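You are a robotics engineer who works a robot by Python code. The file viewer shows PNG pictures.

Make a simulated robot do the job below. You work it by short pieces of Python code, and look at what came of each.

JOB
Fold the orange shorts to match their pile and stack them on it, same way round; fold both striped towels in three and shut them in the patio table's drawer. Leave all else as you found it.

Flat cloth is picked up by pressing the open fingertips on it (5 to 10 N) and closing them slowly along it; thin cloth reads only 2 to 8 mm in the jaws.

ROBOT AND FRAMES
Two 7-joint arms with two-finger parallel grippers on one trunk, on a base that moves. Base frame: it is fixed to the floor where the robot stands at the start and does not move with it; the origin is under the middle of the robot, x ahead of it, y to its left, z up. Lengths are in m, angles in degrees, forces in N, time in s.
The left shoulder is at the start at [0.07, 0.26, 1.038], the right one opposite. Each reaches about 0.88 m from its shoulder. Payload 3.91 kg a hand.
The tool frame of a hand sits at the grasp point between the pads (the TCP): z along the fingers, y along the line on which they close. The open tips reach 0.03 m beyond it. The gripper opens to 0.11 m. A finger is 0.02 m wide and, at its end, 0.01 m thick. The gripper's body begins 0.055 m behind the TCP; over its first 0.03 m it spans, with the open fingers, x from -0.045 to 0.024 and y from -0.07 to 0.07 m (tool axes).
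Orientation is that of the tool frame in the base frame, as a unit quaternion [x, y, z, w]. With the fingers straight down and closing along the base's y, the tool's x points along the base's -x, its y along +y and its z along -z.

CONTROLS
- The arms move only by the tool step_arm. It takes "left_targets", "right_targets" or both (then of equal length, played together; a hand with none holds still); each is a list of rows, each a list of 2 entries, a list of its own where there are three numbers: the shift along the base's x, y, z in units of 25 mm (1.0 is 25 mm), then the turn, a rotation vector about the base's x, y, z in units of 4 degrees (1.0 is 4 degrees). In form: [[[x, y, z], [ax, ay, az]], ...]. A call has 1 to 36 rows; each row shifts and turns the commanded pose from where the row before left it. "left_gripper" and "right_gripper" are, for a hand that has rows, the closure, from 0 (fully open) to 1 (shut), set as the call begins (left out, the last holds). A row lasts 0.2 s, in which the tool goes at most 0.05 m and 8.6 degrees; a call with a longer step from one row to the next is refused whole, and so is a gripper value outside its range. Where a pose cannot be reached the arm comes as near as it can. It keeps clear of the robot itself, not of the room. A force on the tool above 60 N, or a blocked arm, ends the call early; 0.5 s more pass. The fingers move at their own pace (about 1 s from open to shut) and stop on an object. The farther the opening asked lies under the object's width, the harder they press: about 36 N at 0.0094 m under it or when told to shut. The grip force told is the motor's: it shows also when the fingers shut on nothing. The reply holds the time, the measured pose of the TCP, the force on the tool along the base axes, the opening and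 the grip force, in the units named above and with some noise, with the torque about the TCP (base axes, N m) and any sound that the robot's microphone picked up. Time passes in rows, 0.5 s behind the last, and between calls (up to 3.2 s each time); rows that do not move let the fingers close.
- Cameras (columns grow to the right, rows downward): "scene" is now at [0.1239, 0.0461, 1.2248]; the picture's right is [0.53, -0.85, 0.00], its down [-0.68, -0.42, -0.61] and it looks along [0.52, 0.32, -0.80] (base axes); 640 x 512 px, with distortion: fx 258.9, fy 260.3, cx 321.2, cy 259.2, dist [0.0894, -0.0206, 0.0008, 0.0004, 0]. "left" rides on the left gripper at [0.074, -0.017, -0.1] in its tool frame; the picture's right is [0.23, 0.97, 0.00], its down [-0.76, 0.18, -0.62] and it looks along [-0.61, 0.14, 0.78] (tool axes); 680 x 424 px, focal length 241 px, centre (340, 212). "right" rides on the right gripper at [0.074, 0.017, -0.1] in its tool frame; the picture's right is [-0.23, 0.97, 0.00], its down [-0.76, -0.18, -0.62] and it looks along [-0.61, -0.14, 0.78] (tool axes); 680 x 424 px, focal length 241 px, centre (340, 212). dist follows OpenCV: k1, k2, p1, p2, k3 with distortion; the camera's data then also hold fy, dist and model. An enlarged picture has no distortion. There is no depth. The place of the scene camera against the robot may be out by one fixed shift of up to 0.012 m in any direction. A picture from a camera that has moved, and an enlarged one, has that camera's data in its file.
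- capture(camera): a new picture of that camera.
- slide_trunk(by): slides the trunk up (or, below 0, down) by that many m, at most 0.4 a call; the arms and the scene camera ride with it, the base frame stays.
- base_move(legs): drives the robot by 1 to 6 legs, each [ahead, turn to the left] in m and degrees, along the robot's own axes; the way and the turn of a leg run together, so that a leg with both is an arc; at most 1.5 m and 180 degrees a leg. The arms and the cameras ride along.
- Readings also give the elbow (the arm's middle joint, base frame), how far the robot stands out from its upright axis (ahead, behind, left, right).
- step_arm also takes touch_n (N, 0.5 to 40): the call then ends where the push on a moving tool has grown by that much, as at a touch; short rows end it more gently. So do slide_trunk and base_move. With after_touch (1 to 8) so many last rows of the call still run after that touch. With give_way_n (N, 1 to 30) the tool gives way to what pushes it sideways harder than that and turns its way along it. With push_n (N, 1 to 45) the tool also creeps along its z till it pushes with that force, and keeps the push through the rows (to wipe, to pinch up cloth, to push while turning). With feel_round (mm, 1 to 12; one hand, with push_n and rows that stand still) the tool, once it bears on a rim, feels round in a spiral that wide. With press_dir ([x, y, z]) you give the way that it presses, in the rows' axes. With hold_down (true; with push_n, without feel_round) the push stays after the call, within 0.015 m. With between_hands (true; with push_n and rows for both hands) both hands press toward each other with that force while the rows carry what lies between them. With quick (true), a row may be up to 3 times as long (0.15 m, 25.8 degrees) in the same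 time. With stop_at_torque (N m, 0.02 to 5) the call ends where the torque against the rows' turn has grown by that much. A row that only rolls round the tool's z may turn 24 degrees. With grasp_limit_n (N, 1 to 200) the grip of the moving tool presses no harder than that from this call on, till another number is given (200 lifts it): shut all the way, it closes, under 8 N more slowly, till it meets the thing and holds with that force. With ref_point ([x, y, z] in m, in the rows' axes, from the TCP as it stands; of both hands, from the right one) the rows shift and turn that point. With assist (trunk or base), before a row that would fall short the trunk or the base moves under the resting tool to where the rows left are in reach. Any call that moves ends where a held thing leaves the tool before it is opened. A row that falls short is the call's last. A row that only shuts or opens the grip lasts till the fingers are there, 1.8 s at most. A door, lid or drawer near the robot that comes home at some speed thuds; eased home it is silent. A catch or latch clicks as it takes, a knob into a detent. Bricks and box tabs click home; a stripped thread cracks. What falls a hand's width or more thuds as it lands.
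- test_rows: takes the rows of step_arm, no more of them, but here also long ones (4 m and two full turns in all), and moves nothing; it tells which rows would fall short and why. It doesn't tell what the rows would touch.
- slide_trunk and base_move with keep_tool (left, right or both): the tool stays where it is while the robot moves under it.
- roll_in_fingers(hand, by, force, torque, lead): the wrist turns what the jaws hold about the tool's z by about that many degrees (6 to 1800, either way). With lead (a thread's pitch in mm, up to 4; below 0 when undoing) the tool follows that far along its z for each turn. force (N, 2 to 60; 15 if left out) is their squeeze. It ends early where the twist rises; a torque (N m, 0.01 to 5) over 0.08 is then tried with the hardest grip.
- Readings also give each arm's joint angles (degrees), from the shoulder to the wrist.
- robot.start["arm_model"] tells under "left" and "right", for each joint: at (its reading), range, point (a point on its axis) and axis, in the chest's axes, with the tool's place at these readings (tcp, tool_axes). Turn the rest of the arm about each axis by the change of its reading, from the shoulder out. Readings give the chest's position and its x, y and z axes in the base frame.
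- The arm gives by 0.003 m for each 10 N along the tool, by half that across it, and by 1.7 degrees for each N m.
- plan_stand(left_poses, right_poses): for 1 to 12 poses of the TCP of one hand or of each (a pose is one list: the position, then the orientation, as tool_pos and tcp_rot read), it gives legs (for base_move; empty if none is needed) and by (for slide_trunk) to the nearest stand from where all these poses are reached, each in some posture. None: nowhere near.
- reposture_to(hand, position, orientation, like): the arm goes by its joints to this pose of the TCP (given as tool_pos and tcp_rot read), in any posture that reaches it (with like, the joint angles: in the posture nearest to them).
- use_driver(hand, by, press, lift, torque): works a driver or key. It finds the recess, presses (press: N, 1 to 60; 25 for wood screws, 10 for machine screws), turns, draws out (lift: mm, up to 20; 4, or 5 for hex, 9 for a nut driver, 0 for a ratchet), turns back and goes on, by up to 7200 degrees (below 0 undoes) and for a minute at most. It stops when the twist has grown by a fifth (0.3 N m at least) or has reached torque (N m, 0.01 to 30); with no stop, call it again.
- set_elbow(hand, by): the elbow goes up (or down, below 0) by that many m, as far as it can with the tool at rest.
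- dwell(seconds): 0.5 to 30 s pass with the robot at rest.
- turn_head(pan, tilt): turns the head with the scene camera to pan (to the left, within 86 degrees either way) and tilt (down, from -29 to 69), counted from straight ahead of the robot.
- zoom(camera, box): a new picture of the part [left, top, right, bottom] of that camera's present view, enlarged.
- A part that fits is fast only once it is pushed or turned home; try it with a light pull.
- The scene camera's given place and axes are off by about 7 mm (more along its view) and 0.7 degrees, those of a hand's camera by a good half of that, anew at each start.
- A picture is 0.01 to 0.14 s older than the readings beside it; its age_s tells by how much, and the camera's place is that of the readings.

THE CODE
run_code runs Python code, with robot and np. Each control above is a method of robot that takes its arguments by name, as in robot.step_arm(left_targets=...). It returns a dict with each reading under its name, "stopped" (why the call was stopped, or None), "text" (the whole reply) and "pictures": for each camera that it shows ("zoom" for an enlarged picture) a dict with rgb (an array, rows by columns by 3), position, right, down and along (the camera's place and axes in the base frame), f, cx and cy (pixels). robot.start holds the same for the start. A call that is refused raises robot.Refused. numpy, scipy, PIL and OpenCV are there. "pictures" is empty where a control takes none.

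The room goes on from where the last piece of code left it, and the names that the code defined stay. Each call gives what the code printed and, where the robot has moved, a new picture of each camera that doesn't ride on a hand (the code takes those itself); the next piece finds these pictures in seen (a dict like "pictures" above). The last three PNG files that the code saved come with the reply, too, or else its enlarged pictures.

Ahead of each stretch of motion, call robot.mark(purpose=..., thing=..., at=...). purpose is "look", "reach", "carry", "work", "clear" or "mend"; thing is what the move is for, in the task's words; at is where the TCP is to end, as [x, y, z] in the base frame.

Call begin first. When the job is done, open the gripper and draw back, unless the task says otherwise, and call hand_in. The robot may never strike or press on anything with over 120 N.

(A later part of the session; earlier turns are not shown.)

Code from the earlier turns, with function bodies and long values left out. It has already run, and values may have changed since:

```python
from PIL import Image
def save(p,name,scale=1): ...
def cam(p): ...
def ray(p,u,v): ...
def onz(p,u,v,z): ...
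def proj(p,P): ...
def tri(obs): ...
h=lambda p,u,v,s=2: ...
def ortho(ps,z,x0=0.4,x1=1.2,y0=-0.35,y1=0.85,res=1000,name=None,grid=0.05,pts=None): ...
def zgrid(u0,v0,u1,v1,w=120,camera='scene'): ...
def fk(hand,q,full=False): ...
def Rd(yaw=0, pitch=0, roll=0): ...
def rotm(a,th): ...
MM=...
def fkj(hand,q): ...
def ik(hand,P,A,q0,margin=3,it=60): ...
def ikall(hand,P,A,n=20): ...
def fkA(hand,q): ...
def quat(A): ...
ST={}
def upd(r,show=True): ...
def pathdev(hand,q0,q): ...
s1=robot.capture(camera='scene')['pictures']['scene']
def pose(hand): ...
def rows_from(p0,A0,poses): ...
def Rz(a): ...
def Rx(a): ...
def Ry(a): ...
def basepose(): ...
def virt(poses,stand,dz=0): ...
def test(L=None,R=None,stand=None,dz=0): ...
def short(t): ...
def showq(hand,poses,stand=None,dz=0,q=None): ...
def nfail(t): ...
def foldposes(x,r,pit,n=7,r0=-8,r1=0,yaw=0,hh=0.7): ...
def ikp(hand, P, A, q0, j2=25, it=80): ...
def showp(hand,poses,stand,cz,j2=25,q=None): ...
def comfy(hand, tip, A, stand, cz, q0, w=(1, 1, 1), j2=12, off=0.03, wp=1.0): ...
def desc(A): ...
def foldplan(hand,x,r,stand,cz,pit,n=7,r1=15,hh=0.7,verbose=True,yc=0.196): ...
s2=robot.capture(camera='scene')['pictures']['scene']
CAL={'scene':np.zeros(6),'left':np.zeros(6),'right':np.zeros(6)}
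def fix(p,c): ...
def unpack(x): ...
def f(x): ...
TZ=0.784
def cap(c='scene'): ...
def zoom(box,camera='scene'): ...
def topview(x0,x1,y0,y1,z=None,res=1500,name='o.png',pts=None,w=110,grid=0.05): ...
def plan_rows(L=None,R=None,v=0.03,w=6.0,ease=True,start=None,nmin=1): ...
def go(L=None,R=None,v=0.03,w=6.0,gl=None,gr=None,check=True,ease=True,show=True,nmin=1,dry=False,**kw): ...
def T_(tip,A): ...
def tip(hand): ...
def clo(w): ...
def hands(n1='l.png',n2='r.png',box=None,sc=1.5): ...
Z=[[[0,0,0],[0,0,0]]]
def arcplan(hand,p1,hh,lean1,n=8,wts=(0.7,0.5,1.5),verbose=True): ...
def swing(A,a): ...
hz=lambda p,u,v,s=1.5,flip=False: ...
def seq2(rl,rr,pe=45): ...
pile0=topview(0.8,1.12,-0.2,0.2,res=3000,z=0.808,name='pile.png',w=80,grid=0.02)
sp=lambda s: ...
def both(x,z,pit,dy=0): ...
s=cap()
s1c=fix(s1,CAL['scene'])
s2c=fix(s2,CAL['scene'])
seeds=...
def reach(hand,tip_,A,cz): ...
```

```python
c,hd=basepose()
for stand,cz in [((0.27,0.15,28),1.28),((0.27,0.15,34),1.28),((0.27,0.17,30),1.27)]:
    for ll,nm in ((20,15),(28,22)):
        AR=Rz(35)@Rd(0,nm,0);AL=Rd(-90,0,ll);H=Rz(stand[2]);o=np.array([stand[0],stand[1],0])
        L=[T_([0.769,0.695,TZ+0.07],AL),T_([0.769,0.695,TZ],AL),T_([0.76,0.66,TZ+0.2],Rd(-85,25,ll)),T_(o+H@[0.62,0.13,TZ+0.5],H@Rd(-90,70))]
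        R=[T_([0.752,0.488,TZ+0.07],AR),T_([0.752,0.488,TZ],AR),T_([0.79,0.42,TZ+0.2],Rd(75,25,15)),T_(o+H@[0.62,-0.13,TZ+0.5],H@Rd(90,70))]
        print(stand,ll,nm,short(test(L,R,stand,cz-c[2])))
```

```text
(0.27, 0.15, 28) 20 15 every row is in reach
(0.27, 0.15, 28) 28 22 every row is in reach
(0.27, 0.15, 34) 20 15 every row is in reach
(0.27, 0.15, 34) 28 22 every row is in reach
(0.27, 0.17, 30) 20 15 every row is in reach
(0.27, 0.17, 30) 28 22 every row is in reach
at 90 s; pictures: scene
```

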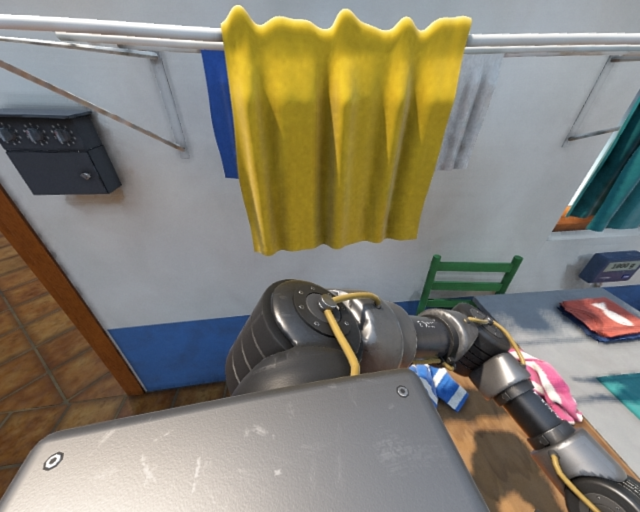

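```python
robot.mark(purpose='reach',thing='blue striped towel',at=[0.70,0.48,0.94])
upd(robot.slide_trunk(by=-0.0975,keep_tool='both'))
print(ST['left_elbow'],ST['right_elbow'],basepose(),tip('left'),tip('right'))
```

```text
t=92.0 stop=None
 L [0.7423, 0.1242, 0.9442] F=[-1.1, 0.4, 1.3] op=0.0239 gf=0.2 q=[70, 18, -86, 112, -84, -54, 94]
 R [0.7231, -0.12, 0.9553] F=[0.1, 0.2, -0.2] op=0.0241 gf=0.0 q=[89, 21, -113, 126, -84, -48, 116]
[0.632, 0.398, 1.159] [0.671, -0.314, 1.265] (array([0.2253, 0.0397, 1.2816]), np.float64(1.9484745569522721)) [0.7596 0.1199 0.92  ] [ 0.7403 -0.12    0.9308]
at 92 s; pictures: scene
```

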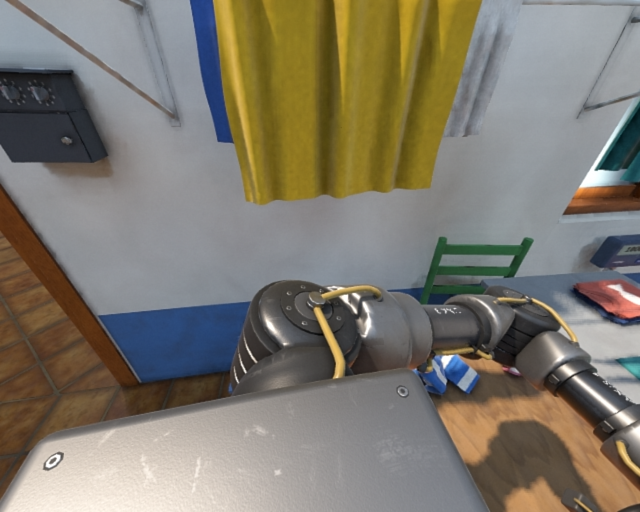

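```python
s_=cap();print(tri([h(s,668,382,1.6),(s_,430,188),(s2c,52,146)]),tri([h(s,750,268,1.6),(s_,478,135)]),tri([h(s,360,284,1.6),(s_,218,141)]))
r=upd(robot.base_move(legs=[[0,66],[0.12,0],[0,-38]]));print(basepose())
upd(robot.turn_head(pan=0,tilt=50),False)
```

```text
(array([0.5175, 0.5153, 1.3569]), [0.0038, 0.0022, 0.003]) (array([0.9077, 0.9736, 1.337 ]), [0.0028, 0.0028]) (array([0.1237, 0.9442, 1.3425]), [0.0012, 0.0012])
t=97.5 stop=stopped in leg 2: the robot was blocked (the scanner: something stands in the base's way); the commanded pose is now the measured one
 L [0.3654, 0.5589, 0.9442] F=[-0.6, -0.7, 1.3] op=0.0239 gf=0.1 q=[71, 18, -87, 112, -83, -53, 94]
 R [0.5798, 0.4406, 0.9549] F=[-0.2, 0.1, -0.2] op=0.0241 gf=0.0 q=[89, 21, -113, 126, -84, -47, 116]
  stops so far: 1 | stopped in leg 2: the robot was blocked (the scanner: something stands in the base's way); the commanded pose is now the measured one
(array([0.2305, 0.0524, 1.2811]), np.float64(67.77194694280637))
at 99 s; pictures: scene
```

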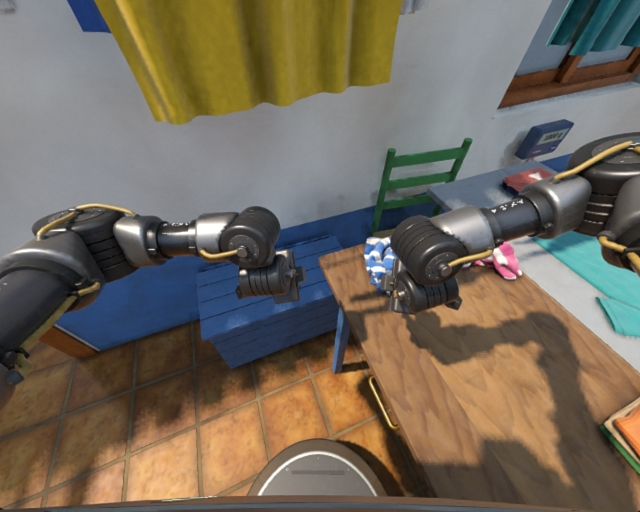

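```python
robot.mark(purpose='reach',thing='blue striped towel',at=[0.70,0.49,0.94])
r=upd(robot.base_move(legs=[[0,15],[0.085,0],[0.035,-54]]));print(basepose())
```

```text
t=101.7 stop=stopped in leg 1: the robot was blocked (the scanner: something stands in the base's way); the commanded pose is now the measured one
 L [0.357, 0.5611, 0.944] F=[-0.9, -0.7, 1.1] op=0.0239 gf=0.1 q=[71, 18, -87, 112, -83, -53, 94]
 R [0.5734, 0.4463, 0.9549] F=[-0.1, 0.1, -0.1] op=0.0241 gf=0.0 q=[89, 21, -113, 126, -84, -47, 116]
  stops so far: 2 | stopped in leg 1: the robot was blocked (the scanner: something stands in the base's way); the commanded pose is now the measured one
(array([0.2305, 0.0524, 1.2811]), np.float64(68.71567487485069))
at 102 s; pictures: scene
```

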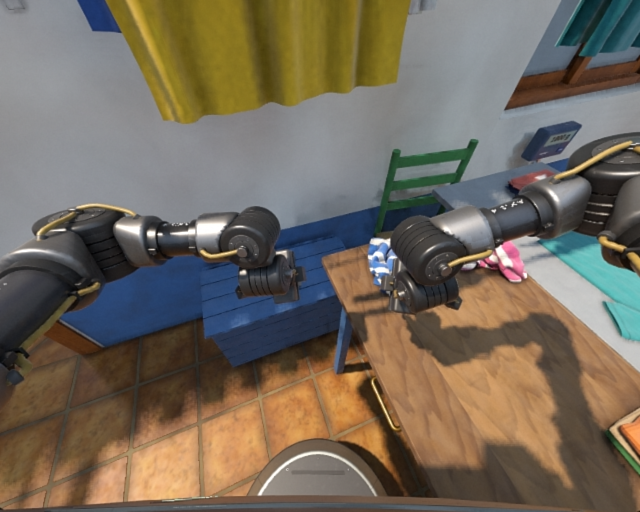

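```python
s_=cap()
z=zoom([230,350,430,510]);save(z,'z1.png',1.5)
print('left leg foot',onz(s_,339,374,0),onz(pile0[0],217,403,0),'right',onz(pile0[0],335,404,0),onz(s1c,374,389,0))
for zz in(0.2,0.3,0.4): print(zz,[np.round(Rz(-68.7)@(onz(s_,u,v,zz)-[0.2305,0.0524,0]),3) for u,v in((317,439),(250,490),(385,490))])
im=Image.fromarray(np.asarray(pile0[0]['rgb']).astype(np.uint8)).crop((200,360,420,450)).resize((1100,450),Image.LANCZOS);im.save('a.png')
```

```text
left leg foot [0.5434 0.5451 0.    ] [0.5213 0.5695 0.    ] right [ 0.5355 -0.0402  0.    ] [ 0.5403 -0.0456  0.    ]
0.2 [array([0.276, 0.   , 0.2  ]), array([0.134, 0.236, 0.2  ]), array([ 0.136, -0.245,  0.2  ])]
0.3 [array([0.265, 0.   , 0.3  ]), array([0.134, 0.218, 0.3  ]), array([ 0.136, -0.226,  0.3  ])]
0.4 [array([ 0.254, -0.   ,  0.4  ]), array([0.134, 0.199, 0.4  ]), array([ 0.136, -0.207,  0.4  ])]
at 102 s; pictures: z1.png, a.png
```

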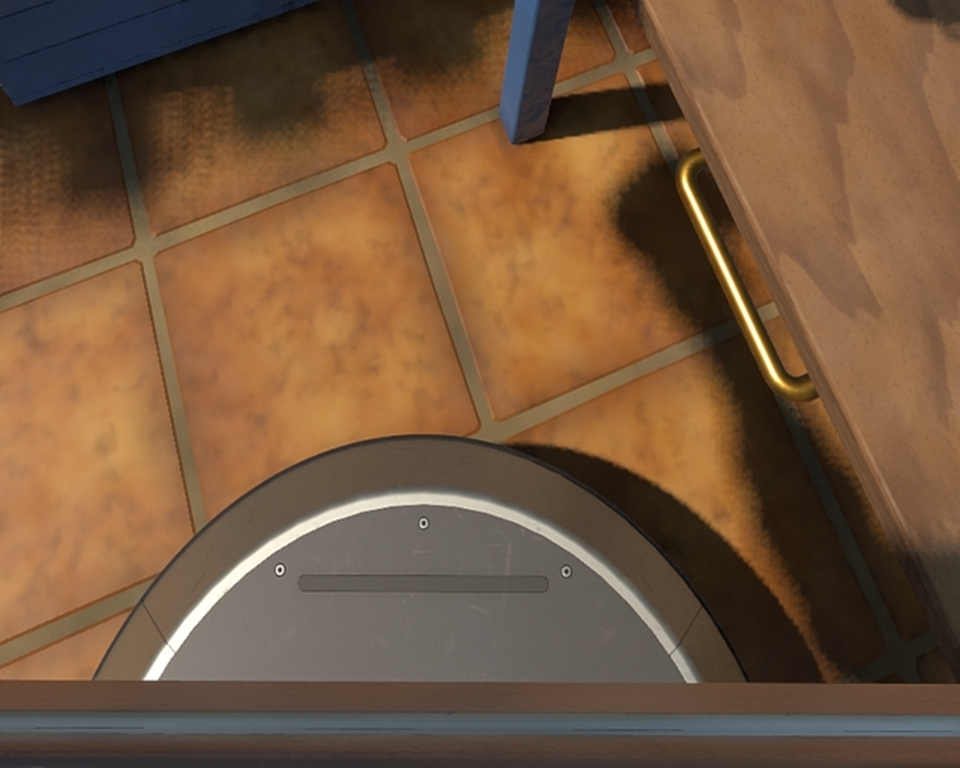

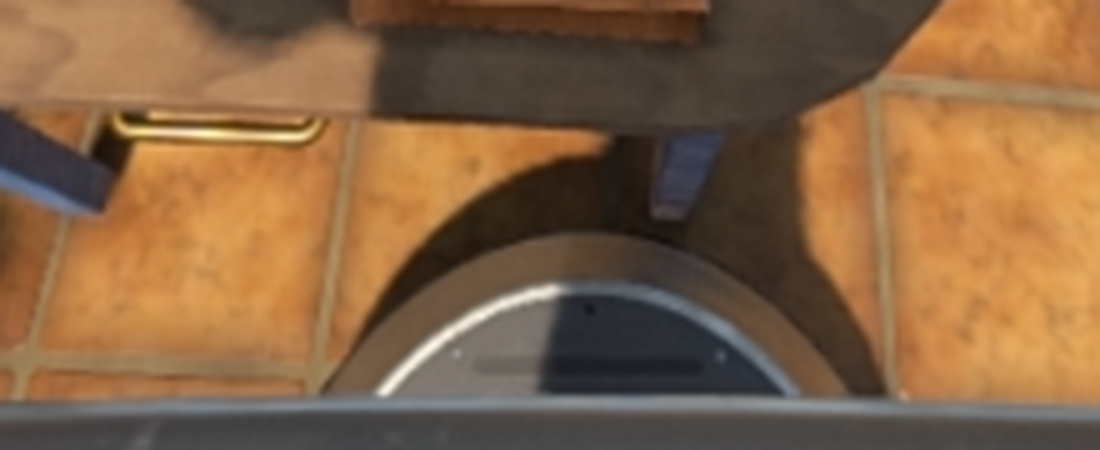

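```python
robot.mark(purpose='mend',thing='way along the patio table',at=[0.70,0.49,0.94])
r=upd(robot.base_move(legs=[[-0.03,0],[0,21],[0.115,0],[0.03,-61]]));print(basepose())
```

```text
t=105.8 stop=stopped in leg 2: the robot was blocked (the scanner: something stands in the base's way); the commanded pose is now the measured one
 L [0.2664, 0.5465, 0.9441] F=[-0.8, -0.9, 1.3] op=0.0239 gf=0.1 q=[71, 18, -87, 112, -83, -53, 94]
 R [0.4978, 0.4664, 0.9549] F=[0.0, 0.2, -0.1] op=0.0241 gf=0.0 q=[89, 21, -113, 126, -84, -47, 116]
  stops so far: 3 | stopped in leg 2: the robot was blocked (the scanner: something stands in the base's way); the commanded pose is now the measured one
(array([0.2196, 0.0245, 1.2811]), np.float64(77.56068482868054))
at 106 s; pictures: scene
```

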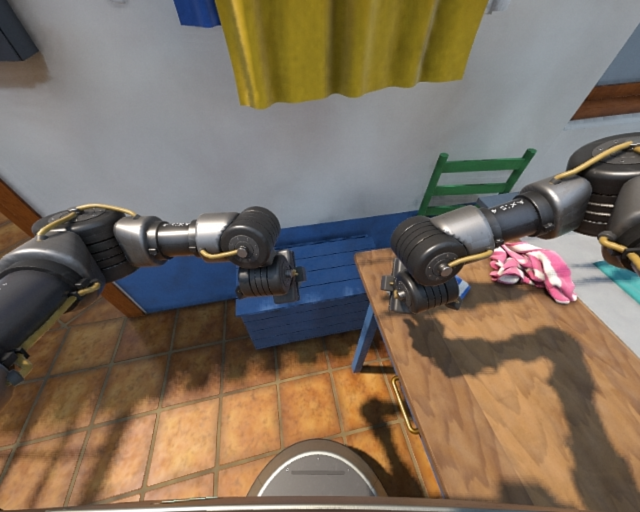

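```python
robot.mark(purpose='mend',thing='way along the patio table',at=[0.70,0.49,0.94])
r=upd(robot.base_move(legs=[[0,-42],[-0.065,0],[0,37],[0.15,0],[0.05,-44]]));print(basepose())
```

```text
t=113.7 stop=None
 L [0.6656, 0.4763, 0.9445] F=[-1.2, -0.2, 0.9] op=0.0239 gf=0.1 q=[71, 18, -87, 112, -83, -53, 94]
 R [0.7572, 0.2491, 0.9551] F=[0.1, 0.5, -0.1] op=0.0241 gf=0.0 q=[89, 21, -113, 126, -84, -47, 116]
  stops so far: 3
(array([0.2416, 0.1674, 1.2811]), np.float64(28.738498801757437))
at 114 s; pictures: scene
```

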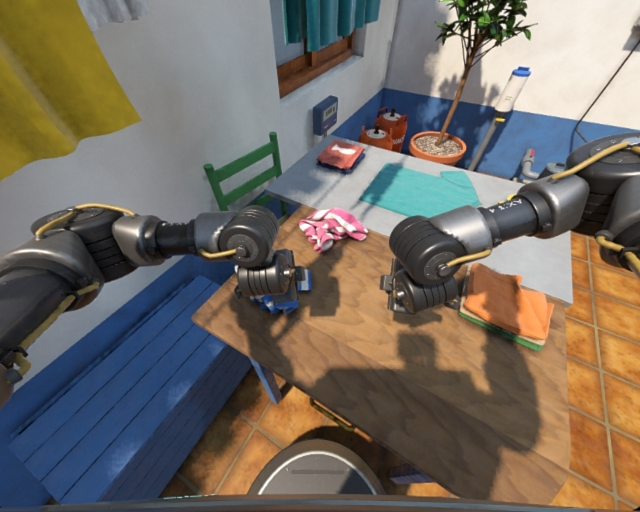

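```python
AR=Rz(35)@Rd(0,18,0);AL=Rd(-90,0,22)
Lp=[T_([0.75,0.63,TZ+0.11],Rd(-85,10,15)),T_([0.769,0.695,TZ+0.045],AL)]
Rp=[T_([0.755,0.42,TZ+0.10],Rd(60,15,8)),T_([0.752,0.488,TZ+0.045],AR)]
t=go(Lp+[T_([0.769,0.695,TZ],AL)],Rp+[T_([0.752,0.488,TZ],AR)],dry=True)
if 'every row' in t:
    robot.mark(purpose='reach',thing='blue striped towel',at=Lp[-1][0].tolist())
    go(Lp,Rp,gl=clo(0.04),gr=clo(0.042));print(ST['left_elbow'])
    l,r=hands()
    ortho([l],0.787,0.68,0.86,0.58,0.78,3000,'a.png',grid=0.02);ortho([r],0.79,0.68,0.86,0.40,0.60,3000,'b.png',grid=0.02)
    im=Image.new('RGB',(1200,540));im.paste(Image.open('a.png'),(0,0));im.paste(Image.open('b.png'),(600,0))
    for n in('l.png','r.png'): Image.open(n).save('x'+n)
    im.save('o2.png')
```

```text
18 rows: left : row 15, 16, 17, 18 (row 15: joint 3 at its end (1 is at the shoulder); short by 0.005 m and 1.0 degrees; another posture of the arm reaches the last pose)
at 114 s; pictures: scene
```

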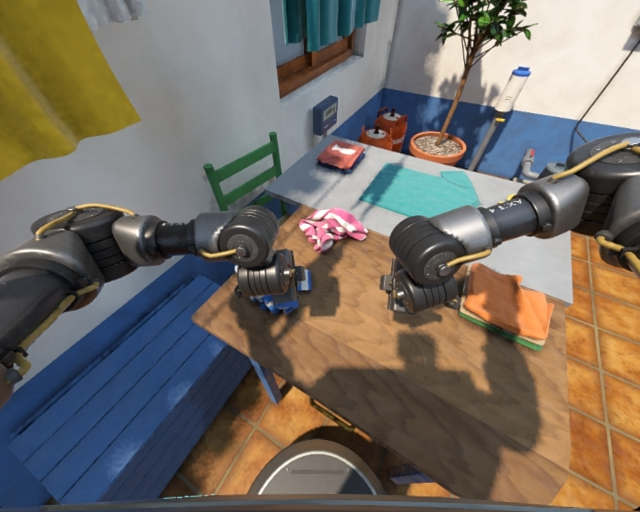

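```python
c,hd=basepose()
def AL_(yw,ln): return Rz(yw)@Rd(0,-ln,0)
for stand,dz in [(None,0),((c[0],c[1],hd),-0.025),((c[0]+0.03,c[1]+0.016,hd),0),((c[0],c[1],hd-6),0)]:
    for yw,ln in((-90,15),(-90,28),(-110,22),(-110,30)):
        AL=AL_(yw,ln)
        Lp=[T_([0.75,0.63,TZ+0.11],Rd(-85,10,12)),T_([0.769,0.695,TZ+0.045],AL),T_([0.769,0.695,TZ-0.003],AL)]
        print(stand,dz,yw,ln,desc(AL),short(test(Lp,Rp+[T_([0.752,0.488,TZ-0.003],AR)],stand,dz)))
```

```text
None 0 -90 15 lean x  -0 y  15 yaw  -90 ytilt   0 left : row 2, 3 (row 2: joint 3 at its end (1 is at the shoulder); short by 0.014 m and 2.0 degrees; another posture of the arm reaches the last pose)
None 0 -90 28 lean x  -0 y  28 yaw  -90 ytilt   0 left : row 2, 3 (row 2: the arm can't take that pose from this posture; short by 0.017 m and 4.0 degrees; another posture of the arm reaches the last pose)
None 0 -110 22 lean x   7 y  21 yaw -110 ytilt   0 every row is in reach
None 0 -110 30 lean x  10 y  28 yaw -110 ytilt   0 every row is in reach
(np.float64(0.2416), np.float64(0.1674), np.float64(28.738498801757437)) -0.025 -90 15 lean x  -0 y  15 yaw  -90 ytilt   0 left : row 2, 3 (row 2: joint 3 at its end (1 is at the shoulder); short by 0.008 m and 1.0 degrees; another posture of the arm reaches the last pose)
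(np.float64(0.2416), np.float64(0.1674), np.float64(28.738498801757437)) -0.025 -90 28 lean x  -0 y  28 yaw  -90 ytilt   0 left : row 2, 3 (row 2: joint 3 at its end (1 is at the shoulder); short by 0.006 m and 1.0 degrees; another posture of the arm reaches the last pose)
(np.float64(0.2416), np.float64(0.1674), np.float64(28.738498801757437)) -0.025 -110 22 lean x   7 y  21 yaw -110 ytilt   0 every row is in reach
(np.float64(0.2416), np.float64(0.1674), np.float64(28.738498801757437)) -0.025 -110 30 lean x  10 y  28 yaw -110 ytilt   0 every row is in reach
(np.float64(0.2716), np.float64(0.1834), np.float64(28.738498801757437)) 0 -90 15 lean x  -0 y  15 yaw  -90 ytilt   0 every row is in reach
(np.float64(0.2716), np.float64(0.1834), np.float64(28.738498801757437)) 0 -90 28 lean x  -0 y  28 yaw  -90 ytilt   0 every row is in reach
(np.float64(0.2716), np.float64(0.1834), np.float64(28.738498801757437)) 0 -110 22 lean x   7 y  21 yaw -110 ytilt   0 every row is in reach
(np.float64(0.2716), np.float64(0.1834), np.float64(28.738498801757437)) 0 -110 30 lean x  10 y  28 yaw -110 ytilt   0 every row is in reach
(np.float64(0.2416), np.float64(0.1674), np.float64(22.738498801757437)) 0 -90 15 lean x  -0 y  15 yaw  -90 ytilt   0 every row is in reach
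(np.float64(0.2416), np.float64(0.1674), np.float64(22.738498801757437)) 0 -90 28 lean x  -0 y  28 yaw  -90 ytilt   0 every row is in reach
(np.float64(0.2416), np.float64(0.1674), np.float64(22.738498801757437)) 0 -110 22 lean x   7 y  21 yaw -110 ytilt   0 every row is in reach
(np.float64(0.2416), np.float64(0.1674), np.float64(22.738498801757437)) 0 -110 30 lean x  10 y  28 yaw -110 ytilt   0 every row is in reach
at 114 s; pictures: scene
```

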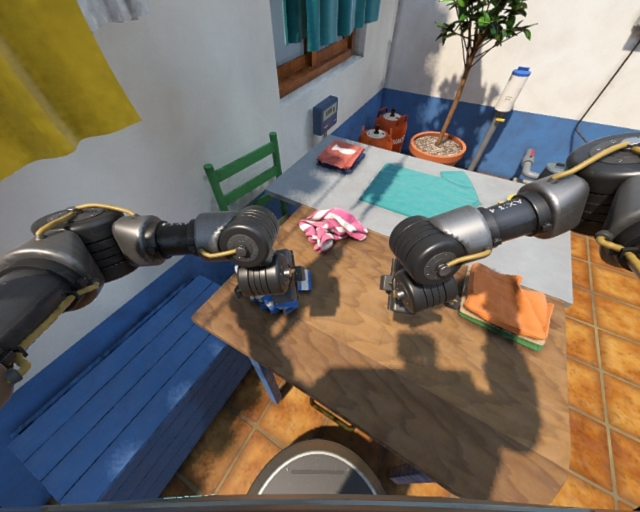

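```python
AL=AL_(-106,24)
Lp=[T_([0.75,0.63,TZ+0.11],Rd(-90,10,12)),T_([0.769,0.695,TZ+0.045],AL)]
t=go(Lp+[T_([0.769,0.695,TZ-0.003],AL)],Rp+[T_([0.752,0.488,TZ-0.003],AR)],dry=True)
def handortho(l,r,cl,cr,zl,zr,half=0.09):
    im=Image.new('RGB',(1200,600))
    for i,(p,c_,z_) in enumerate(((l,cl,zl),(r,cr,zr))):
        if p is None: continue
        ortho([p],z_,c_[0]-half,c_[0]+half,c_[1]-half,c_[1]+half,300/half,'a.png',grid=0.02);im.paste(Image.open('a.png'),(600*i,0))
    for n in('l.png','r.png'): Image.open(n).save('x'+n)
    im.save('o2.png')
if 'every row' in t:
    robot.mark(purpose='reach',thing='blue striped towel',at=Lp[-1][0].tolist())
    go(Lp,Rp,gl=clo(0.04),gr=clo(0.042));print(ST['left_elbow'])
    l,r=hands();handortho(l,r,(0.77,0.69),(0.75,0.49),0.787,0.79)
```

```text
18 rows: every row is in reach
t=117.6 stop=None
 L [0.7655, 0.6826, 0.8566] F=[-1.7, -0.8, 0.3] op=0.04 gf=0.0 q=[78, -3, -120, 30, -62, -5, -4]
 R [0.7443, 0.4824, 0.8575] F=[-0.1, -0.2, -0.1] op=0.0421 gf=0.1 q=[77, -8, -106, 60, -63, -20, 151]
  left joints allow a turn about the tool's z of: [180.0, -340.0] | right joints allow a turn about the tool's z of: [140.0, -350.0] | stops so far: 3
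[0.52, 0.565, 1.1909]
at 118 s; pictures: scene, xl.png, xr.png, o2.png
```

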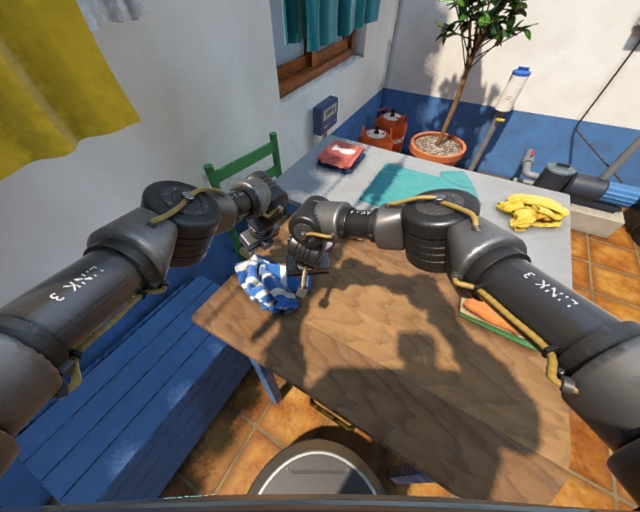

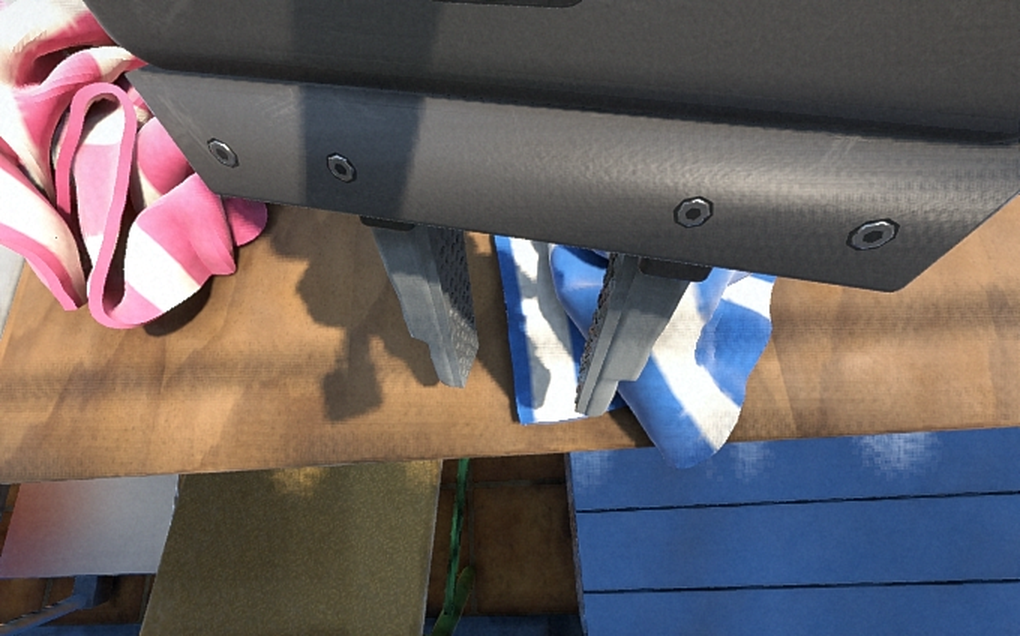

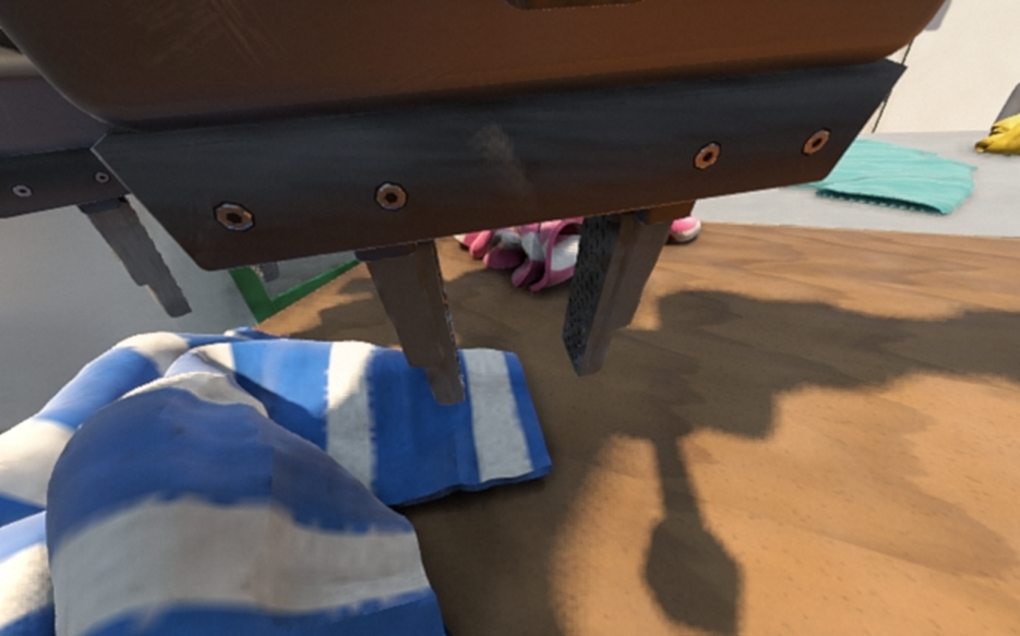

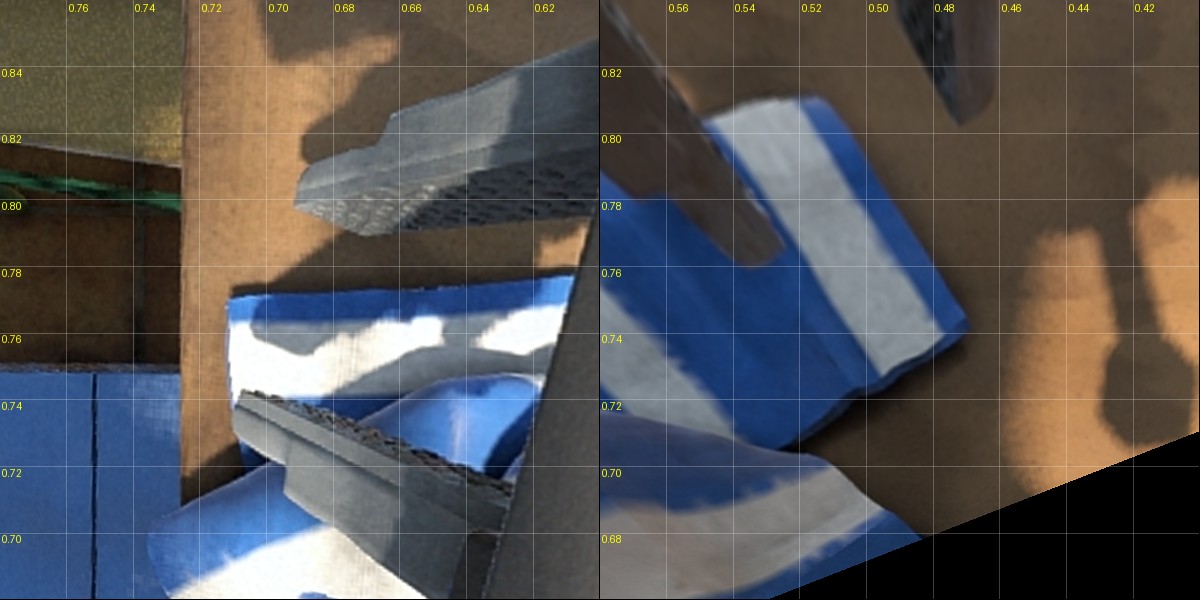

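```python
def pinch(Lt=None,Rt=None,force=7,h0=0.009,shift=None,lim=30):
    # Lt,Rt: (tip xyz on the surface, A)
    L=[T_(np.array(Lt[0])+[0,0,h0],Lt[1])] if Lt else None;R=[T_(np.array(Rt[0])+[0,0,h0],Rt[1])] if Rt else None
    go(L,R,v=0.012,touch_n=6,show=False)
    hs=[k for k,t in(('left',Lt),('right',Rt)) if t]
    upd(robot.step_arm(**{k+'_targets':Z*4 for k in hs},push_n=force,press_dir=[0,0,-1]),False)
    print('pressed',[(tip(k).round(4),ST[k+'_force']) for k in hs])
    rows={k+'_targets':(Z*6 if shift is None or shift.get(k) is None else [[(np.array(shift[k])/3/0.025).tolist(),[0,0,0]]]*3+Z*3) for k in hs}
    return upd(robot.step_arm(**rows,**{k+'_gripper':1 for k in hs},grasp_limit_n=lim,push_n=force,press_dir=[0,0,-1]))
robot.mark(purpose='reach',thing='blue striped towel',at=T_([0.764,0.694,TZ],AL)[0].tolist())
pinch(([0.764,0.694,TZ],AL),([0.754,0.491,TZ],AR))
l,r=hands(box=[180,40,500,240])
```

```text
pressed [(array([0.7641, 0.694 , 0.7878]), [-0.5, -0.5, 6.3]), (array([0.7544, 0.4907, 0.7852]), [0.3, -0.8, 4.1])]
t=123.4 stop=None
 L [0.7606, 0.6824, 0.8149] F=[-2.9, -1.6, 7.9] op=0.004 gf=35.7 q=[71, -10, -134, 13, -56, 9, -4]
 R [0.7458, 0.4861, 0.8136] F=[0.1, 1.2, 7.1] op=0.0041 gf=28.1 q=[72, -10, -108, 50, -57, -19, 144]
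  left joints allow a turn about the tool's z of: [180.0, -180.0] | right joints allow a turn about the tool's z of: [130.0, -340.0] | stops so far: 3
at 123 s; pictures: scene, l.png, r.png
```

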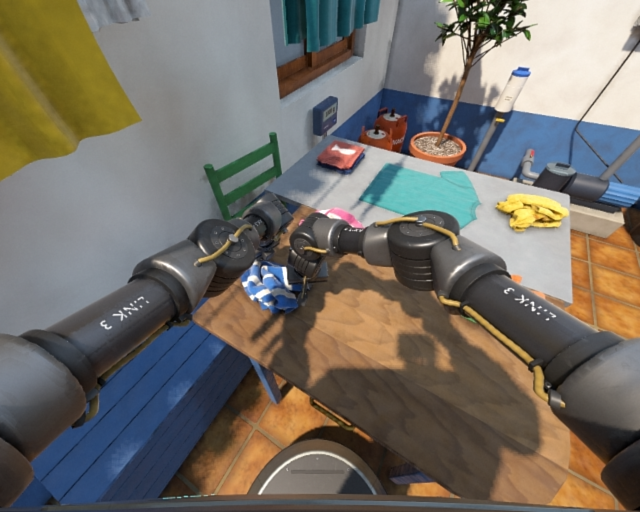

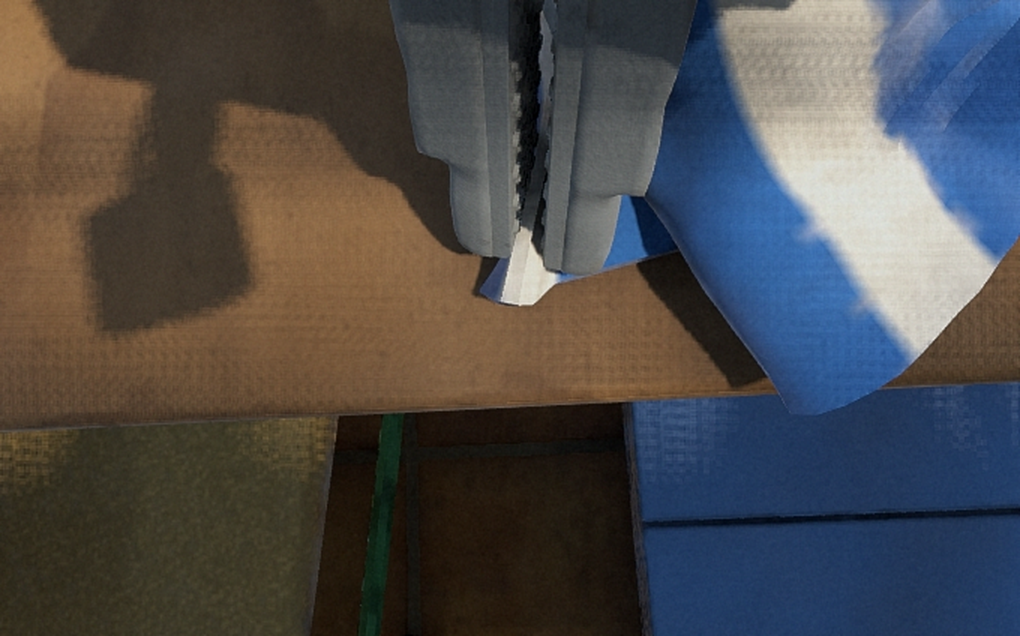

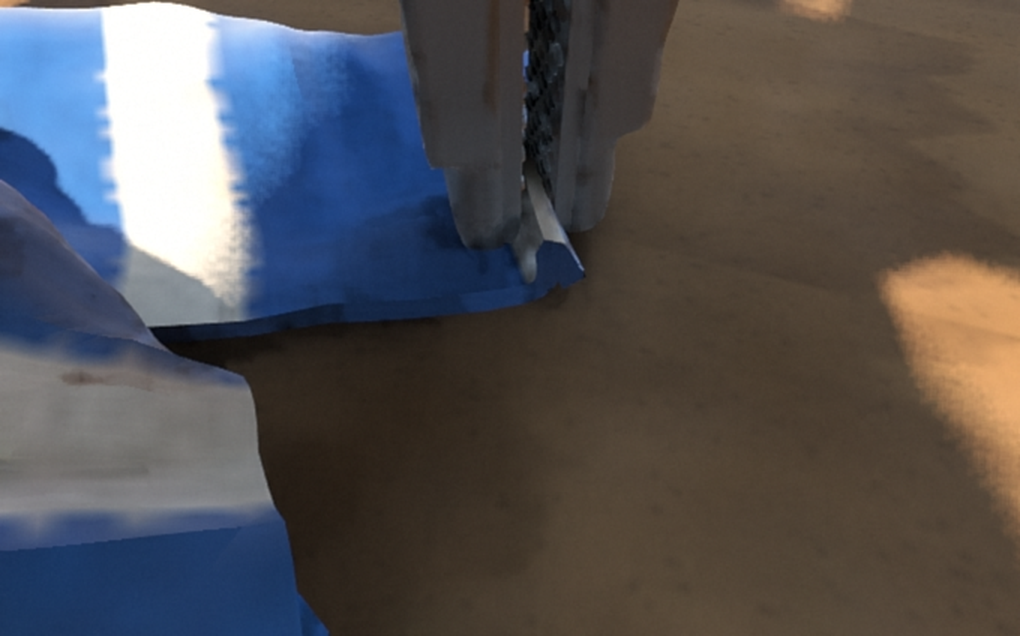

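```python
def RF(p,A=None):
    c,hd=basepose();H=Rz(hd);P=np.array([c[0],c[1],0])+H@np.array(p,float)
    return P if A is None else T_(P,H@A)
L=[T_([0.762,0.685,TZ+0.06],AL),T_([0.735,0.62,TZ+0.18],Rz(10)@Rd(-100,25,8)),RF([0.55,0.115,1.07],Rd(-90,55,0))]
R=[T_([0.757,0.485,TZ+0.06],AR),T_([0.775,0.42,TZ+0.18],Rz(10)@Rd(65,25,5)),RF([0.55,-0.11,1.07],Rd(90,55,0))]
t=go(L,R,dry=True)
if 'every row' in t:
    robot.mark(purpose='work',thing='blue striped towel',at=L[-1][0].tolist())
    go(L,R,v=0.025);print(ST['left_elbow'],ST['right_elbow'])
```

```text
21 rows: every row is in reach
t=129.0 stop=None
 L [0.6461, 0.5195, 1.0839] F=[-2.3, -0.4, 0.9] op=0.0036 gf=36.1 q=[116, -5, -131, 132, -83, -46, 145]
 R [0.7549, 0.3209, 1.0834] F=[0.0, 0.7, -0.4] op=0.004 gf=27.1 q=[120, -9, -136, 131, -76, -45, 146]
  left joints allow a turn about the tool's z of: [310.0, -20.0] | right joints allow a turn about the tool's z of: [20.0, -310.0] | stops so far: 3
[0.508, 0.545, 1.427] [0.68, 0.205, 1.445]
at 129 s; pictures: scene
```

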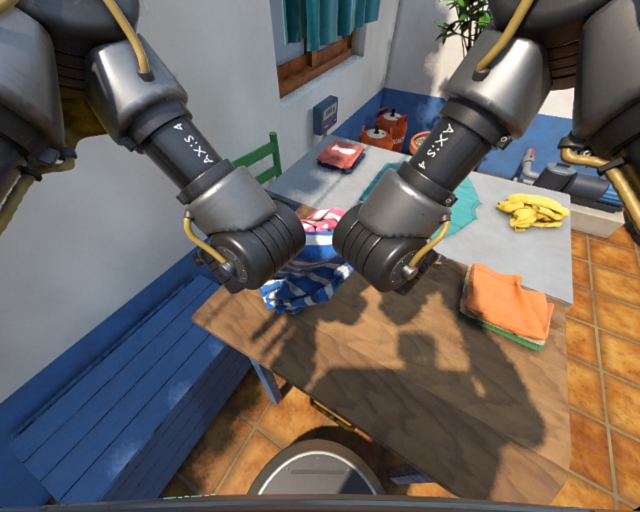

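```python
robot.mark(purpose='carry',thing='blue striped towel',at=[0.77,0.28,1.08])
r=upd(robot.base_move(legs=[[0,-28.7]]));print(basepose(),ST['left_elbow'])
l,r=hands()
```

```text
t=131.5 stop=None
 L [0.7663, 0.2778, 1.084] F=[-2.2, 0.5, 1.0] op=0.0036 gf=35.9 q=[116, -5, -131, 132, -83, -46, 144]
 R [0.7655, 0.0515, 1.0837] F=[0.1, 0.3, -0.2] op=0.004 gf=27.2 q=[120, -9, -136, 131, -76, -45, 145]
  stops so far: 3
(array([0.2421, 0.1661, 1.2808]), np.float64(-0.2864765102770745)) [0.659, 0.37, 1.427]
at 132 s; pictures: scene, l.png, r.png
```

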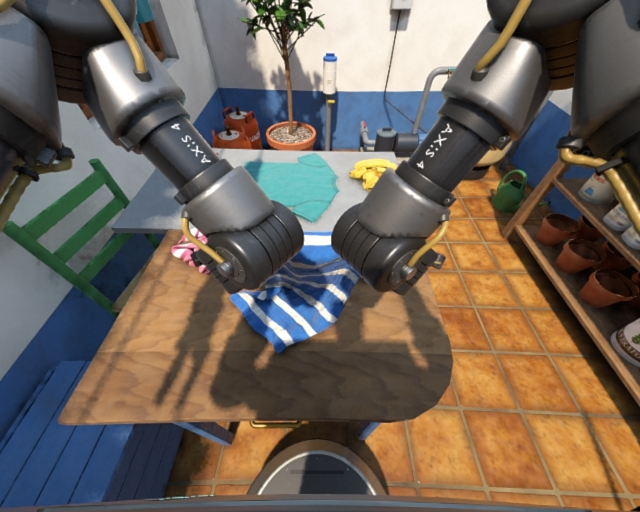

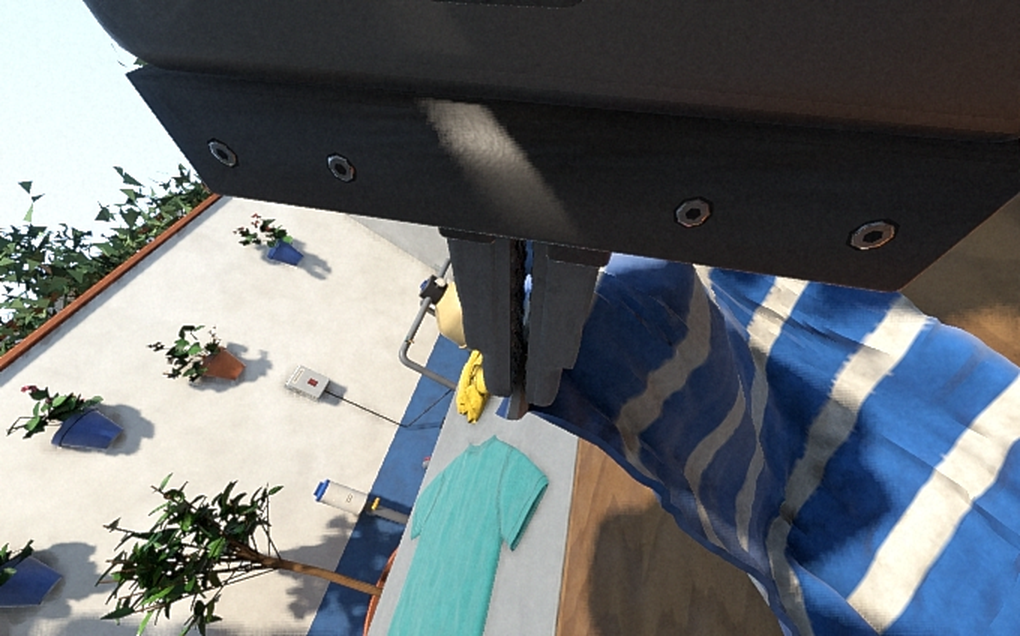

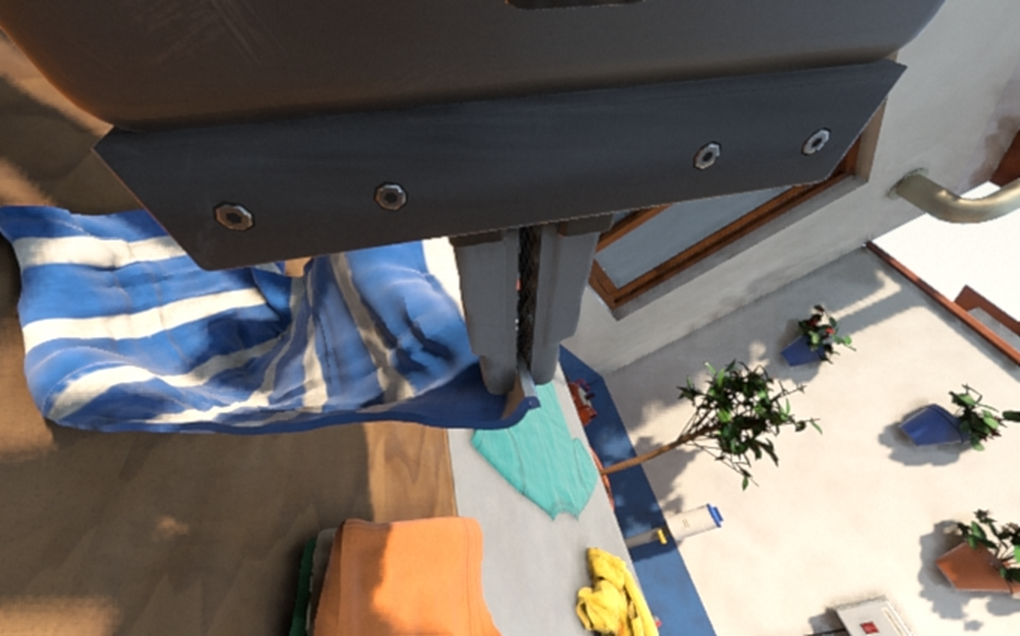

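```python
z=zoom([215,215,385,360]);save(z,'z1.png',1.8)
topview(0.48,1.1,-0.2,0.74,res=1250,z=TZ+0.004);
print(tip('left'),tip('right'))
```

```text
[0.7909 0.2776 1.0668] [0.7901 0.0512 1.0665]
at 133 s; pictures: z1.png, o.png
```

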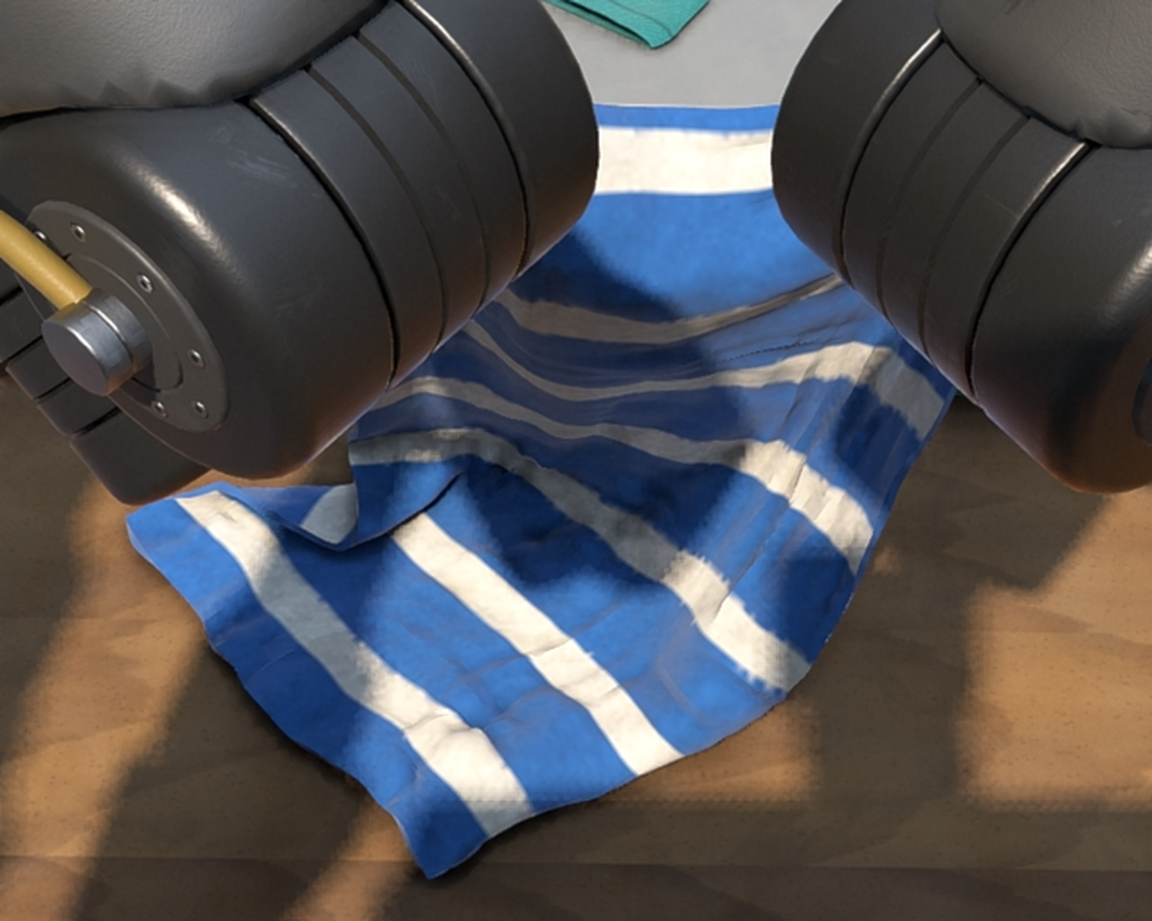

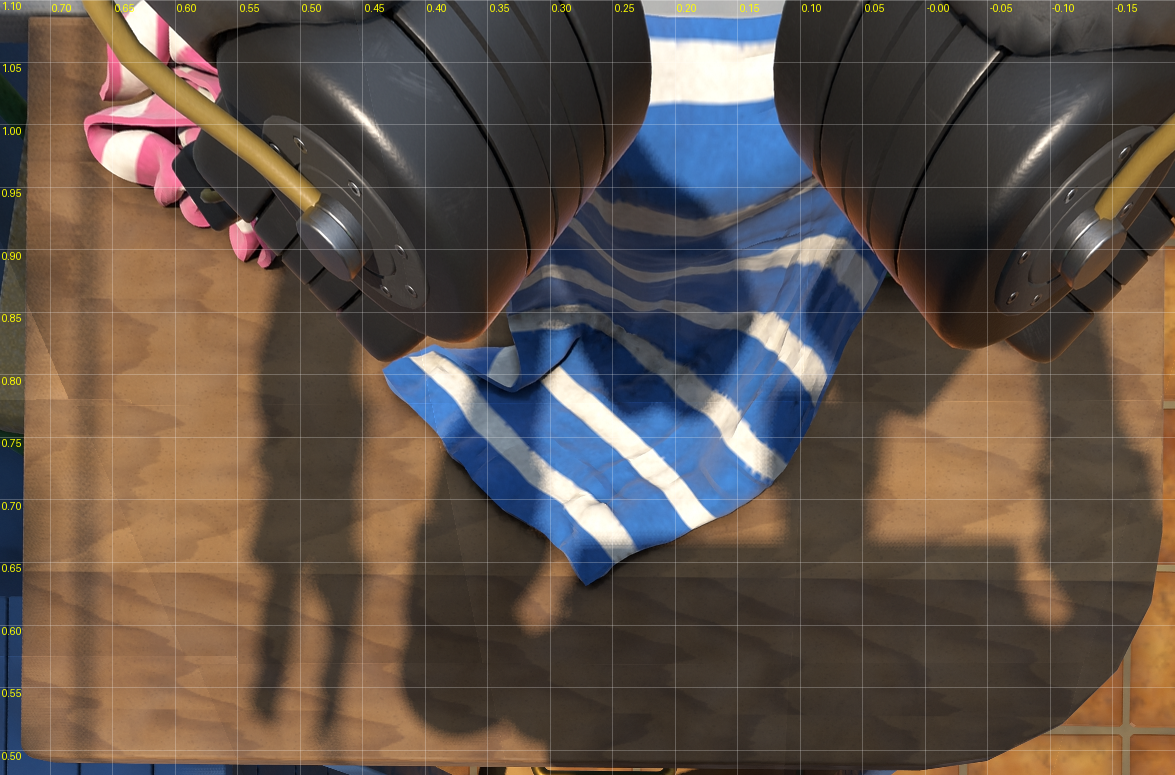

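```python
def swivel(hand,P,A,q0,steps=60):
    # follow the self motion that lowers the elbow; chest-frame pose
    q,e=ik(hand,P,A,q0,margin=0);out=[]
    m=MM[hand];rg=m['rg'].copy();m['rg']=np.array([[-400,400]]*7)
    try:
        prev=None
        for k in range(steps):
            p,a,J,pts=fkj(hand,q);n=np.linalg.svd(J)[2][-1]
            if prev is None:
                d=fkj(hand,q+n)[3][3]-pts[3]; sg=1 if hand=='left' else -1
                if d[1]*sg-d[2]<0:n=-n
            elif n@prev<0:n=-n
            prev=n;out.append((q.copy(),pts[3]));q,e=ik(hand,P,A,q+6*n,margin=0)
            if q[1]<0 and q[2]>-30:break
    finally: m['rg']=rg
    return out
c,hd=basepose();q0=np.array(ST['left_joint angles'],float)
for x in(0.79,0.84,0.89):
  for z_ in(1.07,1.15):
    for pit,ro in((55,0),(70,0),(85,0),(70,-20)):
        A=Rz(ro)@Rd(-90,pit);P=T_([x,0.285,z_],A)[0]-c
        o=swivel('left',P,A,q0);Q=np.array([a for a,b in o])
        print(x,z_,pit,ro,'J5',Q[:,4].min().round(0),'J4',Q[:,3].max().round(0),'J6',Q[:,5].min().round(0),'end',Q[-1].round(0))
```

```text
0.79 1.07 55 0 J5 -213.0 J4 132.0 J6 -46.0 end [  40.  -18.  -32.  132. -213.  -46.  144.]
0.79 1.07 70 0 J5 -279.0 J4 135.0 J6 -51.0 end [  13.  -23.  -31.  134. -279.  -51.  191.]
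0.79 1.07 85 0 J5 -317.0 J4 130.0 J6 -50.0 end [   0.  -11.  -32.  130. -317.  -37.  232.]
0.79 1.07 70 -20 J5 -254.0 J4 139.0 J6 -85.0 end [  23.   -7.  -32.  137. -254.  -81.  175.]
0.79 1.15 55 0 J5 -190.0 J4 136.0 J6 -35.0 end [  60.  -14.  -32.  136. -190.  -31.  129.]
0.79 1.15 70 0 J5 -233.0 J4 143.0 J6 -48.0 end [  38.  -26.  -31.  142. -233.  -43.  150.]
0.79 1.15 85 0 J5 -300.0 J4 142.0 J6 -51.0 end [  10.  -24.  -32.  138. -300.  -47.  204.]
0.79 1.15 70 -20 J5 -84.0 J4 147.0 J6 -73.0 end [  98.  -40. -250.  147.  145.  -55.   13.]
0.84 1.07 55 0 J5 -220.0 J4 122.0 J6 -62.0 end [  43.  -15.  -30.  118. -220.  -59.  154.]
0.84 1.07 70 0 J5 -284.0 J4 124.0 J6 -67.0 end [  19.  -17.  -31.  124. -284.  -55.  206.]
0.84 1.07 85 0 J5 -316.0 J4 123.0 J6 -60.0 end [   9.   -7.  -32.  122. -316.  -39.  240.]
0.84 1.07 70 -20 J5 -207.0 J4 128.0 J6 -94.0 end [  39.   -0.  -32.  123. -207.  -92.  137.]
0.84 1.15 55 0 J5 -185.0 J4 124.0 J6 -49.0 end [  62.   -9.  -32.  120. -185.  -49.  127.]
0.84 1.15 70 0 J5 -241.0 J4 129.0 J6 -57.0 end [  40.  -21.  -30.  128. -241.  -54.  166.]
0.84 1.15 85 0 J5 -301.0 J4 129.0 J6 -56.0 end [  18.  -17.  -31.  129. -301.  -49.  217.]
0.84 1.15 70 -20 J5 -135.0 J4 131.0 J6 -65.0 end [  49.    1.   -7.  131. -135.  -65.   48.]
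0.89 1.07 55 0 J5 -233.0 J4 111.0 J6 -78.0 end [  46.  -12.  -32.  103. -233.  -71.  173.]
0.89 1.07 70 0 J5 -289.0 J4 113.0 J6 -84.0 end [  27.   -6.  -37.  113. -289.  -60.  228.]
0.89 1.07 85 0 J5 -318.0 J4 113.0 J6 -78.0 end [  16.   -4.  -32.  113. -318.  -40.  249.]
0.89 1.07 70 -20 J5 -40.0 J4 118.0 J6 -65.0 end [ 23.   0.  -4. 117. -40. -65. -57.]
0.89 1.15 55 0 J5 -181.0 J4 113.0 J6 -66.0 end [  65.   -7.  -31.  102. -181.  -66.  123.]
0.89 1.15 70 0 J5 -256.0 J4 118.0 J6 -74.0 end [  42.  -15.  -32.  115. -256.  -63.  189.]
0.89 1.15 85 0 J5 -304.0 J4 119.0 J6 -74.0 end [  25.   -9.  -33.  119. -304.  -50.  233.]
0.89 1.15 70 -20 J5 -93.0 J4 122.0 J6 -69.0 end [ 43.   3.  -2. 118. -93. -69.  -1.]
at 133 s; pictures: none, as the robot has not moved
```

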